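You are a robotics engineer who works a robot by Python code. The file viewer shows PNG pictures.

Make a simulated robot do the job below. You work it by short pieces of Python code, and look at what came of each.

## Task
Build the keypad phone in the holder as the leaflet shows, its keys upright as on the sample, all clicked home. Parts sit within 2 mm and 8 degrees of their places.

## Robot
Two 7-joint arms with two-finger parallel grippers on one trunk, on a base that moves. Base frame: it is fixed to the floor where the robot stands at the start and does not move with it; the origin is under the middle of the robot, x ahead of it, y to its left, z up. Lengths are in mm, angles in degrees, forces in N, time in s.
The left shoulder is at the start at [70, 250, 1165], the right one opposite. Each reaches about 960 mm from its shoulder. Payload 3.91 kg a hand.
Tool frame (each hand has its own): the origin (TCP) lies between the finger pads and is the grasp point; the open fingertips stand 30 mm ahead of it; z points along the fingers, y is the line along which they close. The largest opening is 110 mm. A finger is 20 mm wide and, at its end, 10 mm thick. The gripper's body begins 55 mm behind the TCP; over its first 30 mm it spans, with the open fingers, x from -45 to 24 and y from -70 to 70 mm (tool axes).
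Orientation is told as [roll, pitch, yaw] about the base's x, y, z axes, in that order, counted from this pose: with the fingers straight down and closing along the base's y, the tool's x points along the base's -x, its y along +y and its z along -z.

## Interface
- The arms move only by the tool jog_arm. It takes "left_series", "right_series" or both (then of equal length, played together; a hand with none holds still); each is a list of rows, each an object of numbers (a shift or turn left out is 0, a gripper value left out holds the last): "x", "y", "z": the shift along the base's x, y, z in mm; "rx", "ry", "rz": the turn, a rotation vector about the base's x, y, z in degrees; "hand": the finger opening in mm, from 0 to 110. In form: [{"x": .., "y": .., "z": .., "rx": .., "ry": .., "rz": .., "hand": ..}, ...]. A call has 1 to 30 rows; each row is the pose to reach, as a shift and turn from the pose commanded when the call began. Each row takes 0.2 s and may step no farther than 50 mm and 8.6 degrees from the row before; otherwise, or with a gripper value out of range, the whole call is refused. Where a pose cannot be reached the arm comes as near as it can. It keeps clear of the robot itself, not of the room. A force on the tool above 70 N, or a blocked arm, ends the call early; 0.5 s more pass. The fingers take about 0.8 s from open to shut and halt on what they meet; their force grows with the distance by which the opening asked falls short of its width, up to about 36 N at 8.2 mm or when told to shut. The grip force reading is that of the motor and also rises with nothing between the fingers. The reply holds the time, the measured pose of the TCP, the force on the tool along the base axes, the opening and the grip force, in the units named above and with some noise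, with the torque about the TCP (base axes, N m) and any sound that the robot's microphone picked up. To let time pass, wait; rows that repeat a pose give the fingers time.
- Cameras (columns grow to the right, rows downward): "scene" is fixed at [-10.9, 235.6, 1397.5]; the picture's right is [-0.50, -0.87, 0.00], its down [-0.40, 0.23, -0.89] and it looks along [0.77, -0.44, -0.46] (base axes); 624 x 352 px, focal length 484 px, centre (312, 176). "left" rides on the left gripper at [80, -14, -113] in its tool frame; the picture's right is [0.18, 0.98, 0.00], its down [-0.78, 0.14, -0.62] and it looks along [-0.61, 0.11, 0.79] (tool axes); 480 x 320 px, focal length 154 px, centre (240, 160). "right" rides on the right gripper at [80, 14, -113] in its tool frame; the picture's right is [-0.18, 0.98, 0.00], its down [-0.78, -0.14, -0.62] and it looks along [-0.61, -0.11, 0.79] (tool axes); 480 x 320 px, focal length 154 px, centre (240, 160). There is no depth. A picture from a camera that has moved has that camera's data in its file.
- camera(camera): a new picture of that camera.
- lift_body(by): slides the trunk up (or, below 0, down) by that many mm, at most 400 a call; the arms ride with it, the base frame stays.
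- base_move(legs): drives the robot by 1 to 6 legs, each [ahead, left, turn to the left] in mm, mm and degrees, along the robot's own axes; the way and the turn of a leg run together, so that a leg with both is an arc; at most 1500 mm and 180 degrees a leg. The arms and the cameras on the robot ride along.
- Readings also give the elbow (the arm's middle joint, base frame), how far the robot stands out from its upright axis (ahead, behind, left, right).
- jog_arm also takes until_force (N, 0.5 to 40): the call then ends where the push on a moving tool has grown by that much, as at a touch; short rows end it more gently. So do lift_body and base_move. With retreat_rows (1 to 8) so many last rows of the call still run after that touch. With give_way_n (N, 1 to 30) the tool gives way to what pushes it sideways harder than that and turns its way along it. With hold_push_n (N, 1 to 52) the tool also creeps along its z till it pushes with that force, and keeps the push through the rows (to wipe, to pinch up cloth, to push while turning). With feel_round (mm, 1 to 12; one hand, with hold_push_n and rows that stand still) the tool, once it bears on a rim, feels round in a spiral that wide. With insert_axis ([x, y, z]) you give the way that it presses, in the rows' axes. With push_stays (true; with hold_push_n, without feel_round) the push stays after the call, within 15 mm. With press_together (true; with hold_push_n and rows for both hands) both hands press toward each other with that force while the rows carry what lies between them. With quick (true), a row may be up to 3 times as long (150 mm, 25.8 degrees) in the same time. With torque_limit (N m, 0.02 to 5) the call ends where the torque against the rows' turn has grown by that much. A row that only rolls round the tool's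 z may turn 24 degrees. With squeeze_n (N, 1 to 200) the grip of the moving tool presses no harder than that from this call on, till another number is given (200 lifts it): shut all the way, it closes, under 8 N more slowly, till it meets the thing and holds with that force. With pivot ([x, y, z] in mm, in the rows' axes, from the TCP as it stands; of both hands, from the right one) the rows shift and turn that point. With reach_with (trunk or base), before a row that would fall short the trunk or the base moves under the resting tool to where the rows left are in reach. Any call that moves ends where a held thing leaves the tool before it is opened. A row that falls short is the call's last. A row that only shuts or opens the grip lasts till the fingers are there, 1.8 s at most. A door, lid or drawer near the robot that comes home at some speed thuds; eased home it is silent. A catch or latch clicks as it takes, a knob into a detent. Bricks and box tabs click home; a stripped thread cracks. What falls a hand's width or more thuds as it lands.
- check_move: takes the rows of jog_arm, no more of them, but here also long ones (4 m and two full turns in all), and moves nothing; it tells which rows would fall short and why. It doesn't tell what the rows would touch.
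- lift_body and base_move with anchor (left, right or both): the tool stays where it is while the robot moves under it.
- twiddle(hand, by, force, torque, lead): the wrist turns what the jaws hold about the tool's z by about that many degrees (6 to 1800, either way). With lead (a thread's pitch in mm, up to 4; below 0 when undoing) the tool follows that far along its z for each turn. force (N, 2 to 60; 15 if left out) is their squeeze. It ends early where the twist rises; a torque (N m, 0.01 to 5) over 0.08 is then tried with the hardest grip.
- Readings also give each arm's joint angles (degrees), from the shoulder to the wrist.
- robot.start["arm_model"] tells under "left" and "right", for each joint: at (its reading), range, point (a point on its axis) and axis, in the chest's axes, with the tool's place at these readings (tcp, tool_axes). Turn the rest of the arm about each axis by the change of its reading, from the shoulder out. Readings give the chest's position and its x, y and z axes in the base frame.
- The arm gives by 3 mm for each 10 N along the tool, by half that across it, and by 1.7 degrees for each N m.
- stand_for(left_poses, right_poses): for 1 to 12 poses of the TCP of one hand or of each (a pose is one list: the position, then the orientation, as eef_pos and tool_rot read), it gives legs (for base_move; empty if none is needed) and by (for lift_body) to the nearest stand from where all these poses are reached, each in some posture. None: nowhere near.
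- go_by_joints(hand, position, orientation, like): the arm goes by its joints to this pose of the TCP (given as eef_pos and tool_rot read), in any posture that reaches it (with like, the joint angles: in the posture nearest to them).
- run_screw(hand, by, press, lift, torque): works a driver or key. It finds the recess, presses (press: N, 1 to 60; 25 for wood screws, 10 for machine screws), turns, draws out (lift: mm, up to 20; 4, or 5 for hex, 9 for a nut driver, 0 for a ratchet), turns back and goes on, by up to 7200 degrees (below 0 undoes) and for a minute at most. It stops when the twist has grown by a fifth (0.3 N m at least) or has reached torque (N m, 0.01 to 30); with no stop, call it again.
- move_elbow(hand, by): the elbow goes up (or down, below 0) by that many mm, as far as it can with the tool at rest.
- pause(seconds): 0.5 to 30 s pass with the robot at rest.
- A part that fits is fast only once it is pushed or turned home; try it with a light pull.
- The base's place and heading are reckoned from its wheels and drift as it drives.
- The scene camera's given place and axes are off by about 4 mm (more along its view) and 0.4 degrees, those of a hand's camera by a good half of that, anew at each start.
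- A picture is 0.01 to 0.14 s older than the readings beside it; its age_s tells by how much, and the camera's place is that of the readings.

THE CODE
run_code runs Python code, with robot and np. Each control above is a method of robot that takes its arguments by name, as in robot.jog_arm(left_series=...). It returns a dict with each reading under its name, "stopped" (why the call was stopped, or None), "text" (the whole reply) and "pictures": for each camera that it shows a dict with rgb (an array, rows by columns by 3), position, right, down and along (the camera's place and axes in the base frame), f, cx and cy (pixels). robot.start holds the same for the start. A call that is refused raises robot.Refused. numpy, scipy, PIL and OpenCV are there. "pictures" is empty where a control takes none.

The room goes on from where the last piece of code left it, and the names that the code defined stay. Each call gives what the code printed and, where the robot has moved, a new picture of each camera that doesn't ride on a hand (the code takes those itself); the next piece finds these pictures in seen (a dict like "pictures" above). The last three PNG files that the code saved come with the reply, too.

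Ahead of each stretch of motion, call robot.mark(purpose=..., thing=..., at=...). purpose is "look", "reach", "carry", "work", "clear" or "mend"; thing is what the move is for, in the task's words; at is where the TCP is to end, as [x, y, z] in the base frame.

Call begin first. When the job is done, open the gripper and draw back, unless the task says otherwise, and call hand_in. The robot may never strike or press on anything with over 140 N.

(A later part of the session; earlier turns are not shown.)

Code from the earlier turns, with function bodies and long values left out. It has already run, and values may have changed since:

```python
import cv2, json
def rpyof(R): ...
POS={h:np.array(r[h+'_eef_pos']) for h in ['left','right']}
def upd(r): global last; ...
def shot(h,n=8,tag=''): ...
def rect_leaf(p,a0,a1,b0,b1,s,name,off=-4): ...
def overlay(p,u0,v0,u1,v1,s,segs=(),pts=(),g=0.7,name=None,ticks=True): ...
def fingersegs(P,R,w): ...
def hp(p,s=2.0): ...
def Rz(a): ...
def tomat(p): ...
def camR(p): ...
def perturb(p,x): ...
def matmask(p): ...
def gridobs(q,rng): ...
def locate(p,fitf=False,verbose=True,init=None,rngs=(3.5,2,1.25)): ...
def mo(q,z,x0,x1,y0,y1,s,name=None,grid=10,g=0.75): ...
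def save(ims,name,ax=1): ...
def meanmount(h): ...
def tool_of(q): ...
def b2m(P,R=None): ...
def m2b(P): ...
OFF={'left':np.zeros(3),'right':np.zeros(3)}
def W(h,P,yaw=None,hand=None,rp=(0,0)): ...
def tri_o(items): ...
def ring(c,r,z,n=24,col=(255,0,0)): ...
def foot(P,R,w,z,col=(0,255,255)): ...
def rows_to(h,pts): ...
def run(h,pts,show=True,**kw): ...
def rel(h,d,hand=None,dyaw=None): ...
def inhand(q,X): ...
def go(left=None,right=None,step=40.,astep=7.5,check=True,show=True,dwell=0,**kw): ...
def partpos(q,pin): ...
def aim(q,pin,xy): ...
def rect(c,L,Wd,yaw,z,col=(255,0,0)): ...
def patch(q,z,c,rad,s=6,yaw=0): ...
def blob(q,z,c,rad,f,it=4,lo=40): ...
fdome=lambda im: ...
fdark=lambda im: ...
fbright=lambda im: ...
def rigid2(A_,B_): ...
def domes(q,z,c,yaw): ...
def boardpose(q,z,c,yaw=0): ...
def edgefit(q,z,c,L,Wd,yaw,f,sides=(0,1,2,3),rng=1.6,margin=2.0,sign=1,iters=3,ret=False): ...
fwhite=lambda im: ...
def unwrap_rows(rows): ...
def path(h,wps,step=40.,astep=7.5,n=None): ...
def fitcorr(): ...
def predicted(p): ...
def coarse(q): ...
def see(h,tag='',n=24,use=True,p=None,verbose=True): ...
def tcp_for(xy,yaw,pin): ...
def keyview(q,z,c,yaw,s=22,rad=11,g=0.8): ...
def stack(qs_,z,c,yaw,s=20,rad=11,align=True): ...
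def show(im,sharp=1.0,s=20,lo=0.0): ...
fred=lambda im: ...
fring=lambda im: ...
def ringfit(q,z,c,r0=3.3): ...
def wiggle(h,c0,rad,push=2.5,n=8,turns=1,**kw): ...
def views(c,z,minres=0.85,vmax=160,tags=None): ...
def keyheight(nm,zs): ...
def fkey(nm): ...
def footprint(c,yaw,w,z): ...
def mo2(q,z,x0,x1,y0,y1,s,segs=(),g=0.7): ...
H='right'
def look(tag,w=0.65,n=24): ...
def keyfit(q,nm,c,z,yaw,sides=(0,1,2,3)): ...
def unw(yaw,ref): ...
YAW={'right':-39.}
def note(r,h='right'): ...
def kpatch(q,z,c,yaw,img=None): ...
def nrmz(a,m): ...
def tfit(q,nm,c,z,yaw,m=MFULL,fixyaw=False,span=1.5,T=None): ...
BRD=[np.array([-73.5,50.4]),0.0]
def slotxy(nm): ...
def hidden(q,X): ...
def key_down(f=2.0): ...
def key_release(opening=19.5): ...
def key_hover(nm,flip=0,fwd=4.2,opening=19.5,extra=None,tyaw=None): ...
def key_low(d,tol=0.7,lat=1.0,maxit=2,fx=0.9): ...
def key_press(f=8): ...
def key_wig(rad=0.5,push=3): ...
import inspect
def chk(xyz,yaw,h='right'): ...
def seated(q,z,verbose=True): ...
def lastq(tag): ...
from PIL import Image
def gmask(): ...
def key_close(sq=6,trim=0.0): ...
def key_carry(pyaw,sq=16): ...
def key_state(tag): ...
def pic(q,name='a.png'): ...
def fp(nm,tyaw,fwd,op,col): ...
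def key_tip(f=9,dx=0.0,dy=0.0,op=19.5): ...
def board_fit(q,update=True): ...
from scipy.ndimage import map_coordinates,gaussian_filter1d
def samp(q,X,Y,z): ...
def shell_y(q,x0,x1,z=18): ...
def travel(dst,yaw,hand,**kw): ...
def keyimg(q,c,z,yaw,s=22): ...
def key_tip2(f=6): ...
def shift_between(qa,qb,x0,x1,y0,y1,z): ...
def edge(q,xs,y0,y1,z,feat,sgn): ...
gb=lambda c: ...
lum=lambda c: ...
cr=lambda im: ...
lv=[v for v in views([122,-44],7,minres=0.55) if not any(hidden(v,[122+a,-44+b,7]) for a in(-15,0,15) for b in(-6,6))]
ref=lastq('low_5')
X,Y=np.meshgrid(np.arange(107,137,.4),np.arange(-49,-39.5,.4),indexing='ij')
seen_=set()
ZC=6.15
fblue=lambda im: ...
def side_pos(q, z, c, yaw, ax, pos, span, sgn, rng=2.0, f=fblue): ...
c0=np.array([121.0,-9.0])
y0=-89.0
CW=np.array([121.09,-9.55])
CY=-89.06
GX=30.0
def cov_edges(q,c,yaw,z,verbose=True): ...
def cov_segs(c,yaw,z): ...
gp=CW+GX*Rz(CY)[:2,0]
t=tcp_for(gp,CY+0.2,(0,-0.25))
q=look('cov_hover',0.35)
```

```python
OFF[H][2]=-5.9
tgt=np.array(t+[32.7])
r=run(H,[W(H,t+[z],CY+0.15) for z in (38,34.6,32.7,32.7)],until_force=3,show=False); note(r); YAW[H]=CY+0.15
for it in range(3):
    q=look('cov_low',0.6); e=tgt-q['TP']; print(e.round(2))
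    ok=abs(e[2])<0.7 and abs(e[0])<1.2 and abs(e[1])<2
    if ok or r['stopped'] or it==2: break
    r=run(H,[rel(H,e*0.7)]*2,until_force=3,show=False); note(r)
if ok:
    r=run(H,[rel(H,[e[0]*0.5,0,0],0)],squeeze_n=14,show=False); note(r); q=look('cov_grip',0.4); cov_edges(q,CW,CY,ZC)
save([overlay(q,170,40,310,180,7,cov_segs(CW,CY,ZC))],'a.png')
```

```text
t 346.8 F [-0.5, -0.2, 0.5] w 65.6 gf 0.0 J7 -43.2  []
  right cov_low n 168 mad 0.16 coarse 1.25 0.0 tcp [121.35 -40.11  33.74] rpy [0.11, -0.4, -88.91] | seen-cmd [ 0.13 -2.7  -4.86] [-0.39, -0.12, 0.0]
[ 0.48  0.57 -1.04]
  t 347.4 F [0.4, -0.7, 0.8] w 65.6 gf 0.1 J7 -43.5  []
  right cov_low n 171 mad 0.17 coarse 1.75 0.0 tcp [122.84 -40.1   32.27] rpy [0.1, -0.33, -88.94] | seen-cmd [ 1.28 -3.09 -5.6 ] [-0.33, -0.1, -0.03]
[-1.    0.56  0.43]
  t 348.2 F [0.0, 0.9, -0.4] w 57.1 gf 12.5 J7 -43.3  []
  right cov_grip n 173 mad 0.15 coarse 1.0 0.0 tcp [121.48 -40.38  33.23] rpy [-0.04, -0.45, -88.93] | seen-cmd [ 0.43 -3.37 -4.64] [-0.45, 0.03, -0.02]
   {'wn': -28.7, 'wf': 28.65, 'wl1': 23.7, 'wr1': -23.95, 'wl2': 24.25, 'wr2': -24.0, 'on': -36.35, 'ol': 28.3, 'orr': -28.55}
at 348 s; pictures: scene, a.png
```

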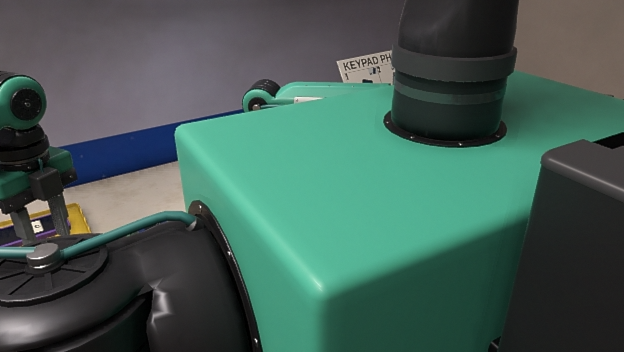

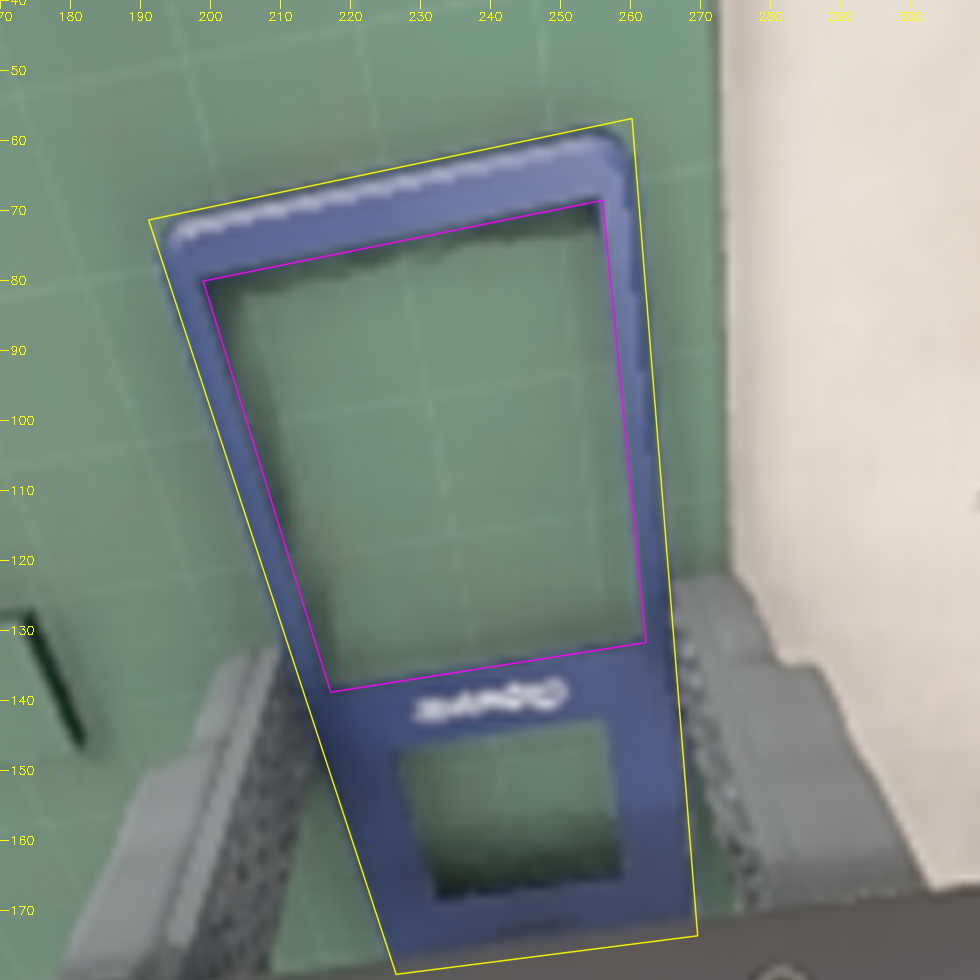

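```python
q=lastq('cov_grip'); cpin=inhand(q,[CW[0]-0.07,CW[1],ZC]); cdy=rpyof(q['TR'])[2]-CY; print(cpin,cdy)
BRD[0]=np.array([-72.85,50.0]);BRD[1]=-0.22
zt=18+ZC+cpin[2]; t=tcp_for(BRD[0],BRD[1]+cdy,cpin); print(t,zt)
robot.mark(purpose='carry',thing='front cover',at=m2b(t+[zt]).tolist())
OFF[H]=np.array([0.9,-2.0,-5.3])
travel(t+[zt+14],BRD[1]+cdy+0.25,None,zsafe=76,squeeze_n=25,astep=7.0)
q=look('cov_over',0.35); board_fit(q)
def cov_now(q):
    p=partpos(q,cpin); y=rpyof(q['TR'])[2]-cdy; print('  cover window at',p.round(2),'yaw %.2f'%y,'to go',(BRD[0]-p[:2]).round(2),'yaw %.2f'%(BRD[1]-y),'above seat %.2f'%(p[2]-18-ZC)); return p,y
p,y=cov_now(q); cov_edges(q,p[:2],y,p[2])
save([overlay(q,170,40,310,180,7,cov_segs(p[:2],y,p[2]))],'a.png')
```

```text
[31.04467854  0.13312239 26.83866752] 0.1330006596760711
[-41.805559379957344, 49.81973876838827] 50.98866752169961
  t 351.7 F [0.1, 0.3, -0.2] w 57.1 gf 21.3 J7 -102.4  []
  right cov_over n 271 mad 0.17 coarse -0.5 0.25 tcp [-42.69  50.05  64.99] rpy [0.19, -0.14, -0.32] | seen-cmd [ 0.02 -1.77 -5.3 ] [0.19, -0.14, -0.48]
  board from 13 keys [-72.79  50.03] yaw -0.33 res 0.12
  cover window at [-73.66  50.44  38.08] yaw -0.45 to go [ 0.88 -0.41] yaw 0.13 above seat 13.93
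   {'wn': -29.95, 'wf': 28.9, 'wl1': 24.55, 'wr1': -22.35, 'wl2': 24.65, 'wr2': -22.45, 'on': -36.3, 'ol': 28.75, 'orr': -28.7}
at 352 s; pictures: scene, a.png
```

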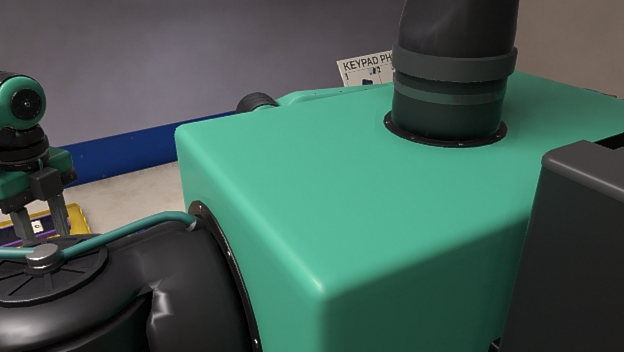

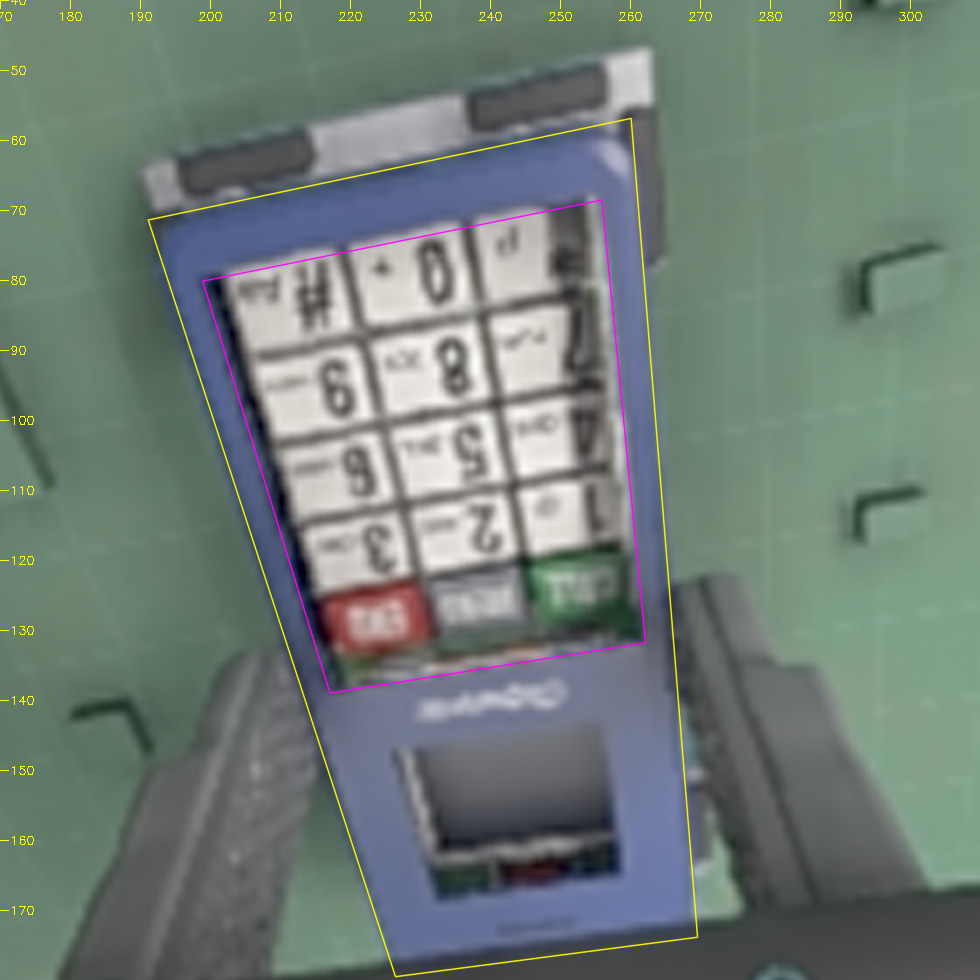

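```python
BRD[1]=-0.28
t=aim(q,cpin,BRD[0]); yw=YAW[H]+0.1
r=run(H,[W(H,t+[zt+d],yw) for d in (10,7,5.2,5.2)],until_force=2.5,show=False); note(r); YAW[H]=yw
q=look('cov_over2',0.6); board_fit(q); p,y=cov_now(q)
save([overlay(q,170,40,310,180,7,cov_segs(p[:2],y,p[2]))],'a.png')
```

```text
t 352.7 F [-0.5, 0.7, -0.3] w 57.1 gf 20.6 J7 -102.6  []
  right cov_over2 n 262 mad 0.15 coarse 1.25 0.0 tcp [-42.15  49.82  56.81] rpy [0.15, -0.15, -0.2] | seen-cmd [ 0.25 -1.74 -4.68] [0.15, -0.15, -0.46]
  board from 15 keys [-72.79  50.02] yaw -0.28 res 0.12
  cover window at [-73.13  50.13  29.89] yaw -0.33 to go [ 0.34 -0.11] yaw 0.05 above seat 5.74
at 353 s; pictures: scene, a.png
```

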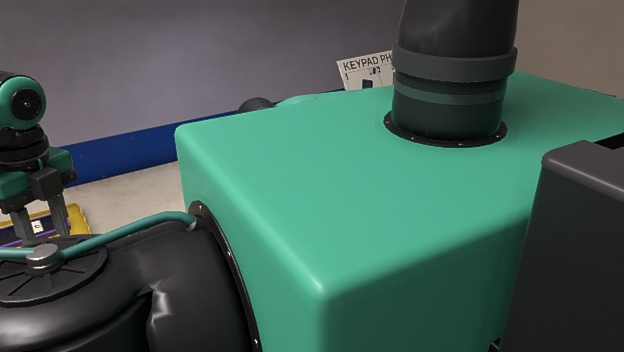

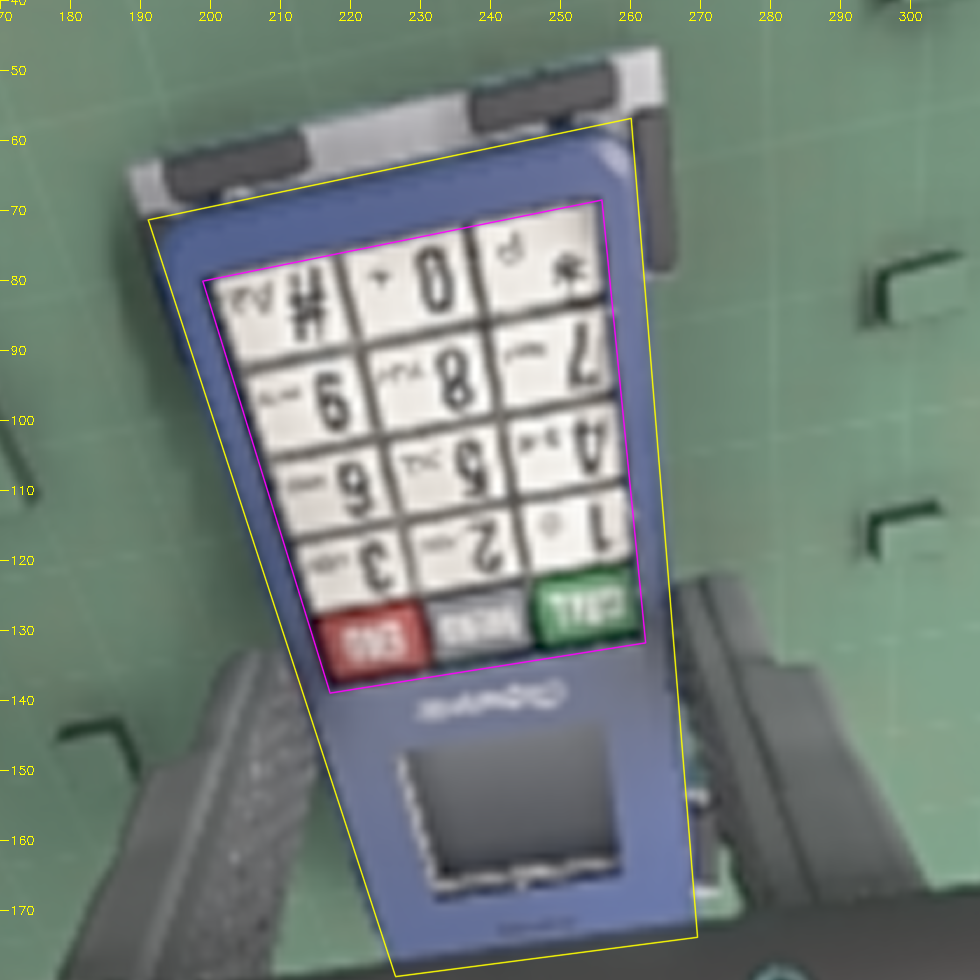

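```python
r=run(H,[rel(H,[0.15,-0.05,-d]) for d in np.arange(1.0,9.5,0.6)],until_force=2.5,show=False); note(r); print(r['right_moment'])
q=look('cov_down',0.4); board_fit(q); p,y=cov_now(q)
save([overlay(q,170,40,310,180,7,cov_segs(p[:2],y,p[2]))],'a.png')
```

```text
t 355.3 F [-1.8, -0.2, -0.9] w 57.1 gf 20.3 J7 -102.9 stopped in row 10 (right hand): the force on the tool changed by as much as ['heard: snap']
[0.02, 0.09, 0.0]
  right cov_down n 258 mad 0.15 coarse -0.25 0.25 tcp [-41.47  49.88  52.1 ] rpy [0.16, -0.04, -0.17] | seen-cmd [ 0.78 -1.63 -3.97] [0.16, -0.04, -0.44]
  board from 15 keys [-72.44  49.75] yaw -0.30 res 0.16
  cover window at [-72.5   50.18  25.24] yaw -0.31 to go [ 0.06 -0.43] yaw 0.01 above seat 1.09
at 355 s; pictures: scene, a.png
```

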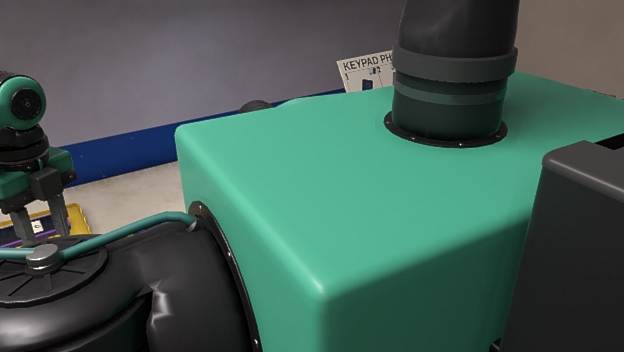

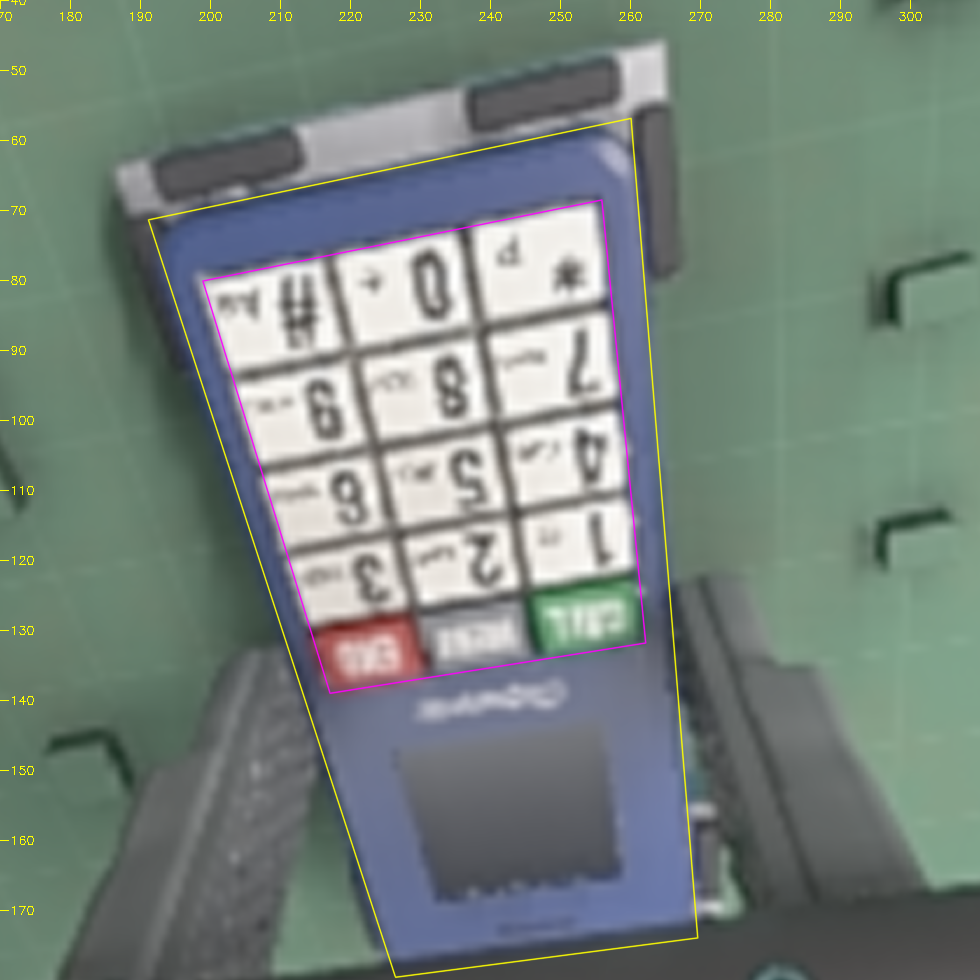

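```python
robot.mark(purpose='work',thing='front cover: light pull',at=(POS[H]+[0,0,2]).tolist())
qa=lastq('cov_down')
r=run(H,[rel(H,[-0.4,0,d]) for d in (1.0,2.0,2.0)],show=False); note(r)
qb=look('cov_pull',0.2); cov_now(qb)
d=np.clip(128+3*(qb['rgb'].astype(float)/qb['rgb'].mean()*qa['rgb'].mean()-qa['rgb']),0,255).astype(np.uint8)
cr=lambda im:cv2.resize(np.ascontiguousarray(im[40:180,180:290]).astype(np.uint8),None,fx=5.5,fy=5.5,interpolation=cv2.INTER_CUBIC)
Image.fromarray(np.hstack([cr(qa['rgb']),cr(qb['rgb']),cr(d)])).save('a.png')
```

```text
t 355.9 F [-0.1, 2.7, -2.4] w 57.1 gf 20.3 J7 -102.8  []
  right cov_pull n 262 mad 0.16 coarse -1.25 0.0 tcp [-41.57  49.64  54.16] rpy [0.4, -0.15, -0.19] | seen-cmd [ 1.08 -1.87 -3.9 ] [0.4, -0.15, -0.45]
  cover window at [-72.55  50.06  27.24] yaw -0.32 to go [ 0.1  -0.31] yaw 0.02 above seat 3.09
at 356 s; pictures: scene, a.png
```

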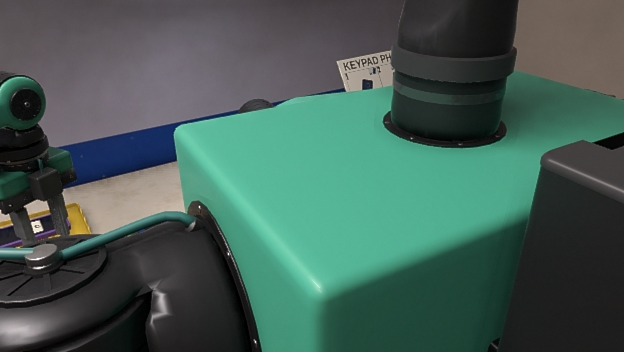

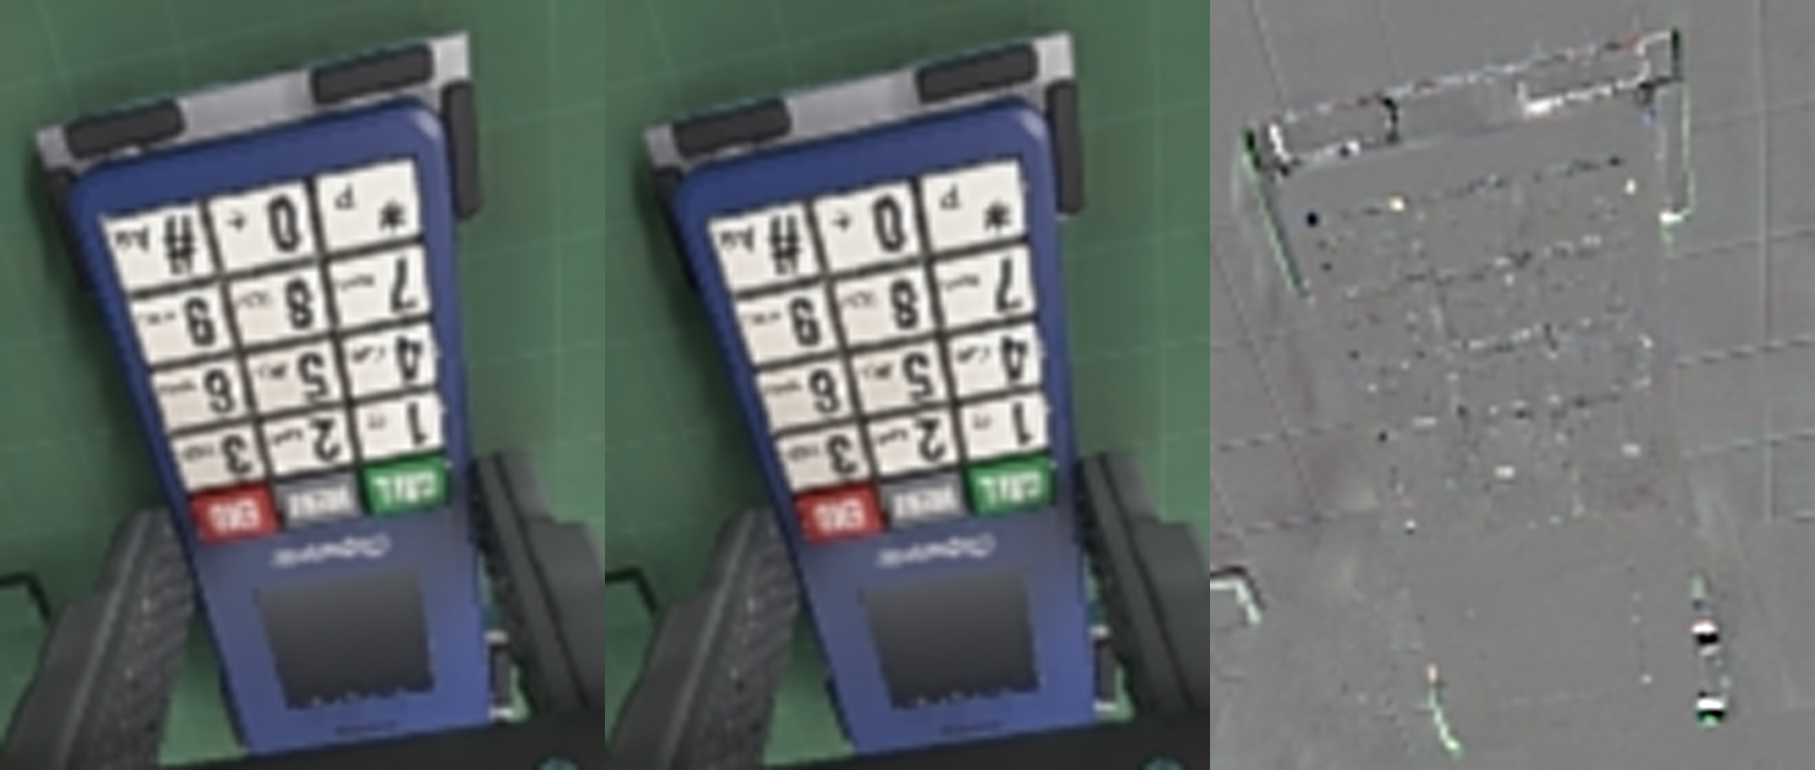

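```python
robot.mark(purpose='work',thing='front cover: press the phone home in the holder',at=(POS[H]+[0,0,-3]).tolist())
r=run(H,[rel(H,[-0.2,0.4,-d]) for d in (1.0,2.0,2.7)],show=False); note(r)
r=run(H,[rel(H,[0,0,0])]*6,hold_push_n=7,show=False); note(r)
q=look('cov_home',0.2); board_fit(q); p,y=cov_now(q)
save([overlay(q,170,40,310,180,7)],'a.png')
```

```text
t 356.6 F [0.5, -0.6, -0.7] w 57.1 gf 20.6 J7 -102.6  []
  t 358.0 F [-0.5, -1.9, 6.9] w 57.1 gf 20.5 J7 -102.7  []
  right cov_home n 256 mad 0.16 coarse 0.0 1.25 tcp [-41.68  50.19  51.66] rpy [0.0, -0.29, -0.21] | seen-cmd [ 1.18 -1.72 -4.4 ] [0.0, -0.29, -0.47]
  board from 15 keys [-72.7   50.03] yaw -0.32 res 0.13
  cover window at [-72.58  50.43  24.67] yaw -0.34 to go [-0.12 -0.4 ] yaw 0.02 above seat 0.52
at 358 s; pictures: scene, a.png
```

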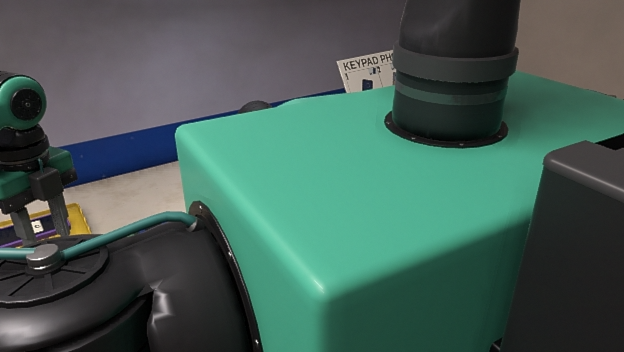

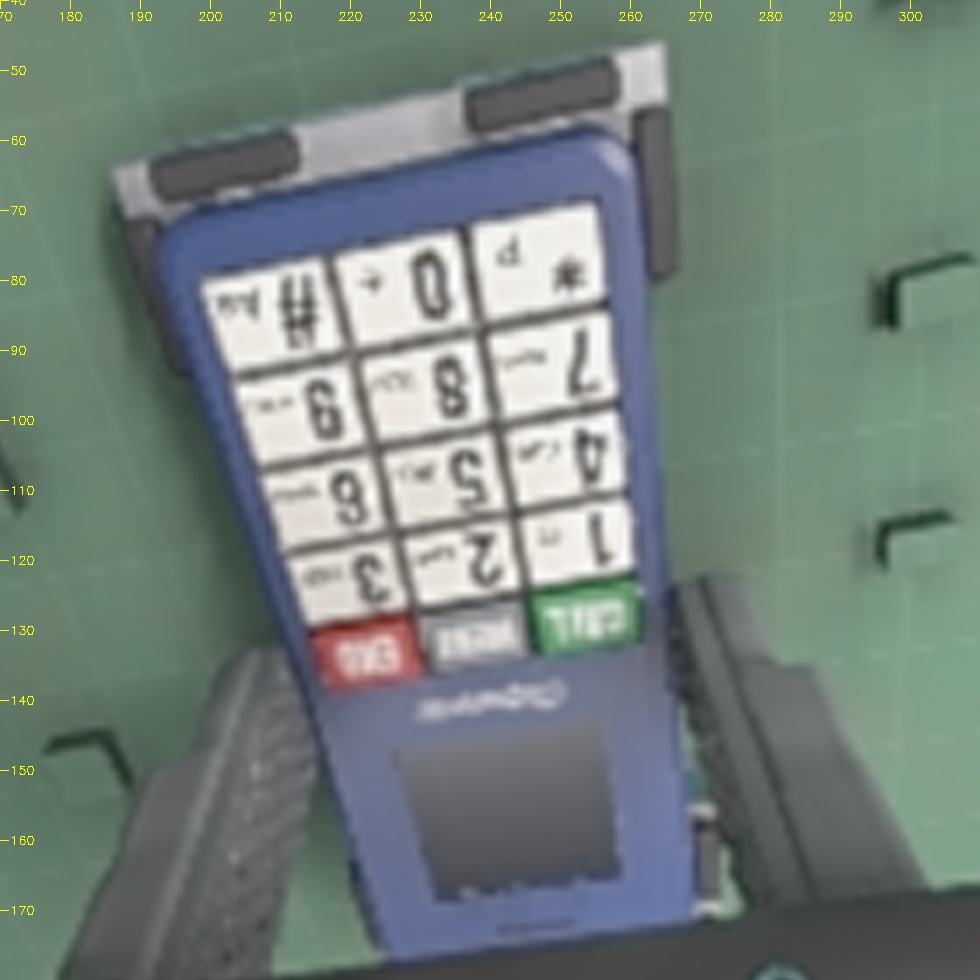

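```python
robot.mark(purpose='clear',thing='finished phone',at=(POS[H]+[10,0,130]).tolist())
r=run(H,[rel(H,[0,0,1.5],70)],show=False); note(r)
r=run(H,[rel(H,[0,0,8],72),rel(H,[0,0,28],78),rel(H,[3,0,60],85),rel(H,[7,0,95],90),rel(H,[10,0,122],90),rel(H,[10,0,132],90),rel(H,[10,0,132],90)],show=False); note(r)
q=look('final',0.2,n=40); board_fit(q); seated(q,25.6)
Image.fromarray(q['rgb'].astype(np.uint8)).resize((1440,960),Image.BICUBIC).save('b.png')
sv=lastq('low_3')
Image.fromarray(np.hstack([mo2(q,25.2,-118,28,12,88,7),mo2(lastq('cov_home'),25.2,-118,28,12,88,7),mo2(sv,15.5,17,163,172,248,7)])).save('c.png')
```

```text
t 358.8 F [0.1, -0.4, -0.2] w 69.8 gf 0.1 J7 -103.2  []
  t 360.4 F [-0.6, -0.6, 1.7] w 90.1 gf 0.1 J7 -103.2  []
  right final n 373 mad 0.22 coarse 0.25 1.0 tcp [-32.23  50.49 184.36] rpy [-0.07, -0.04, 0.29] | seen-cmd [ 0.62 -1.42 -5.2 ] [-0.07, -0.04, 0.03]
  board from 15 keys [-72.82  49.91] yaw -0.20 res 0.16
    CALL [0.2  0.33] 0.93
    END [0.03 0.22] 0.94
    MENU [ 0.05 -0.47] 0.95
    1 [-0.02  0.07] 0.89
    3 [-0.01 -0.2 ] 0.87
    2 [-0.11  0.04] 0.81
    6 [-0.03 -0.07] 0.91
    4 [ 0.13 -0.05] 0.9
    5 [0.17 0.16] 0.91
    7 [0.02 0.19] 0.91
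    9 [-0.06 -0.08] 0.93
    8 [-0.03  0.04] 0.93
    # [ 0.   -0.05] 0.92
    * [-0.29  0.1 ] 0.91
    0 [-0.07 -0.16] 0.91
at 360 s; pictures: scene, b.png, c.png
```

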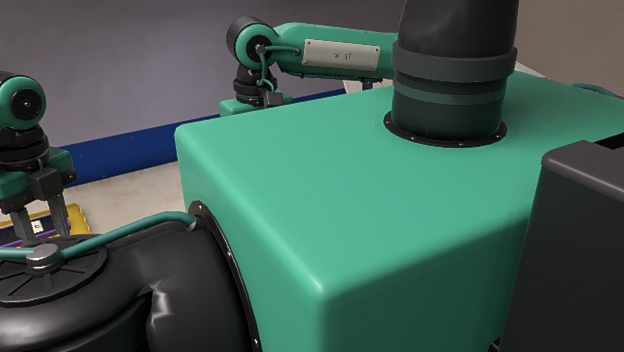

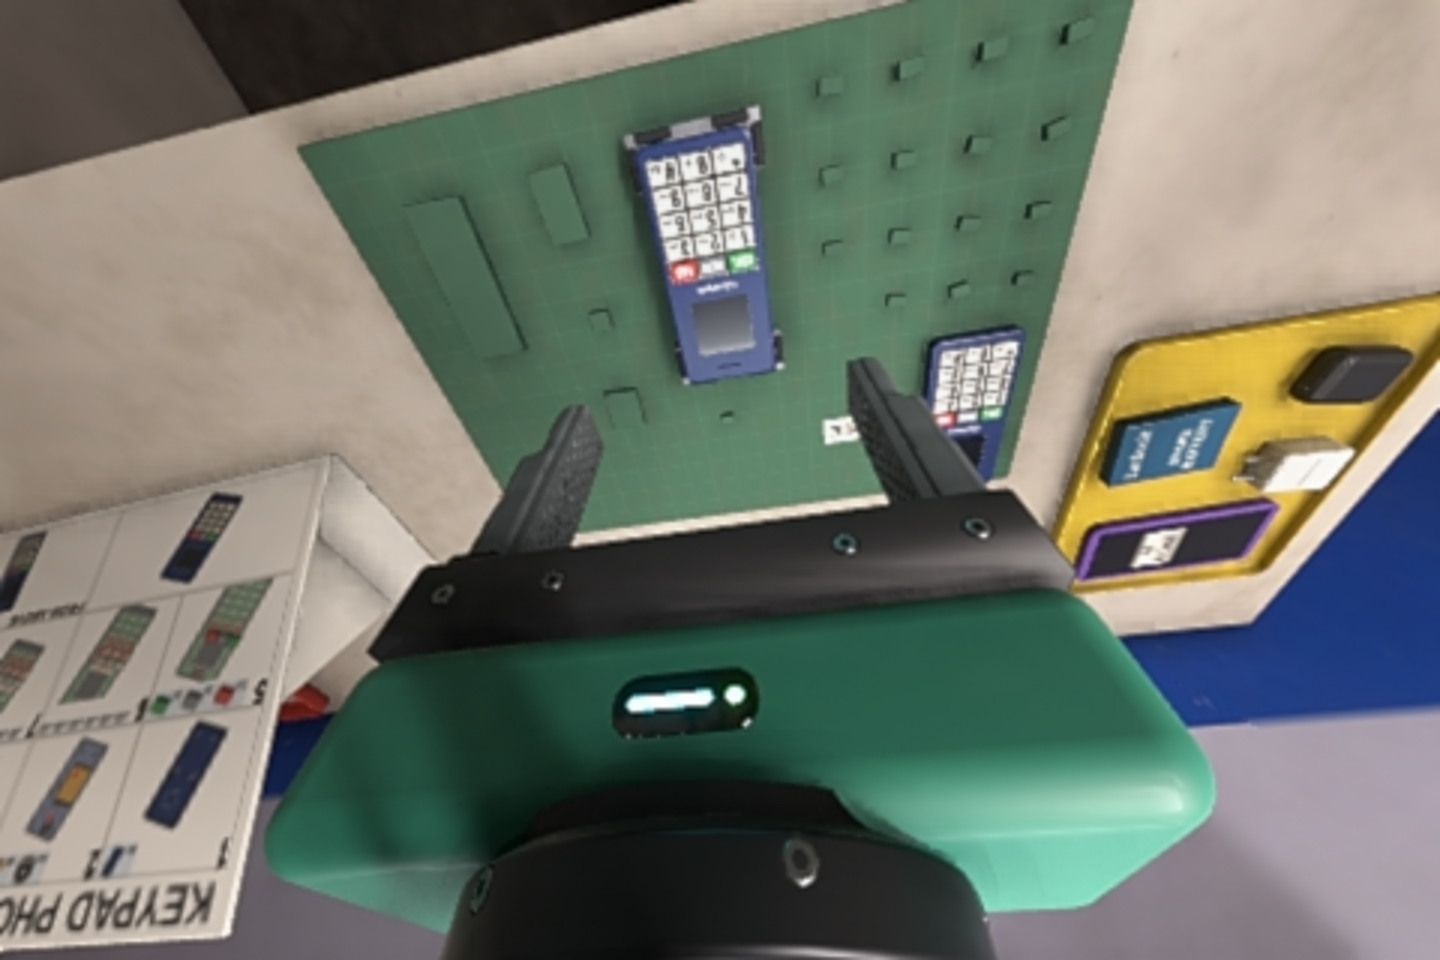

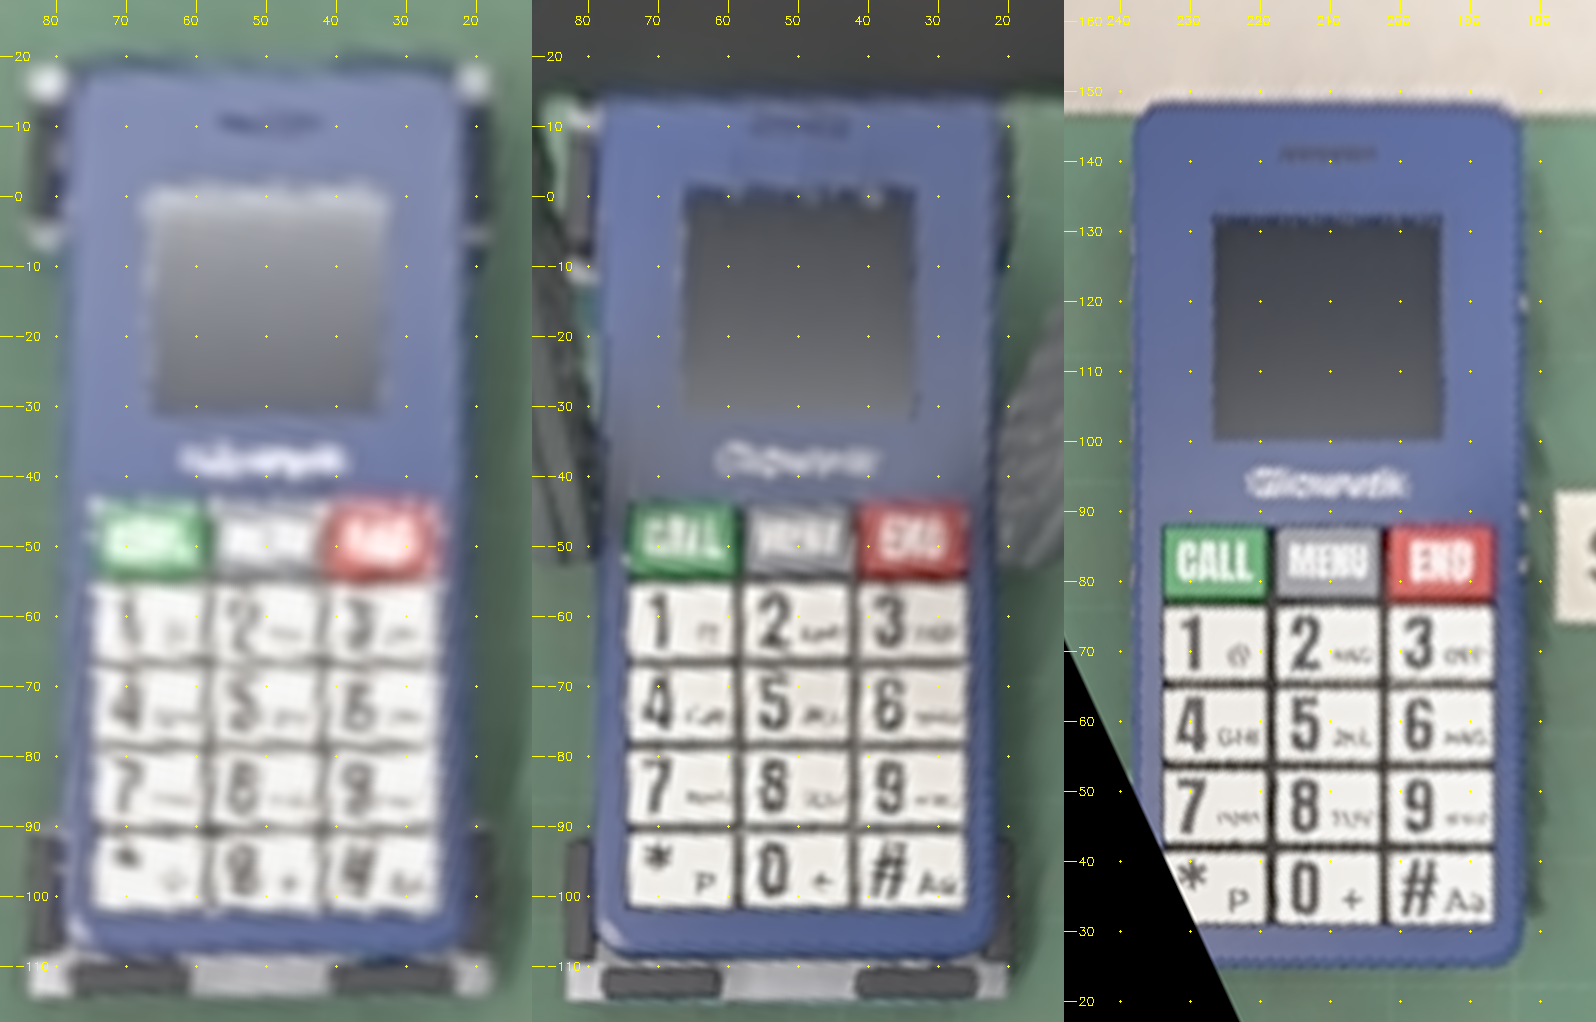

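Request:
hand_in()

```text
Handed in.
```

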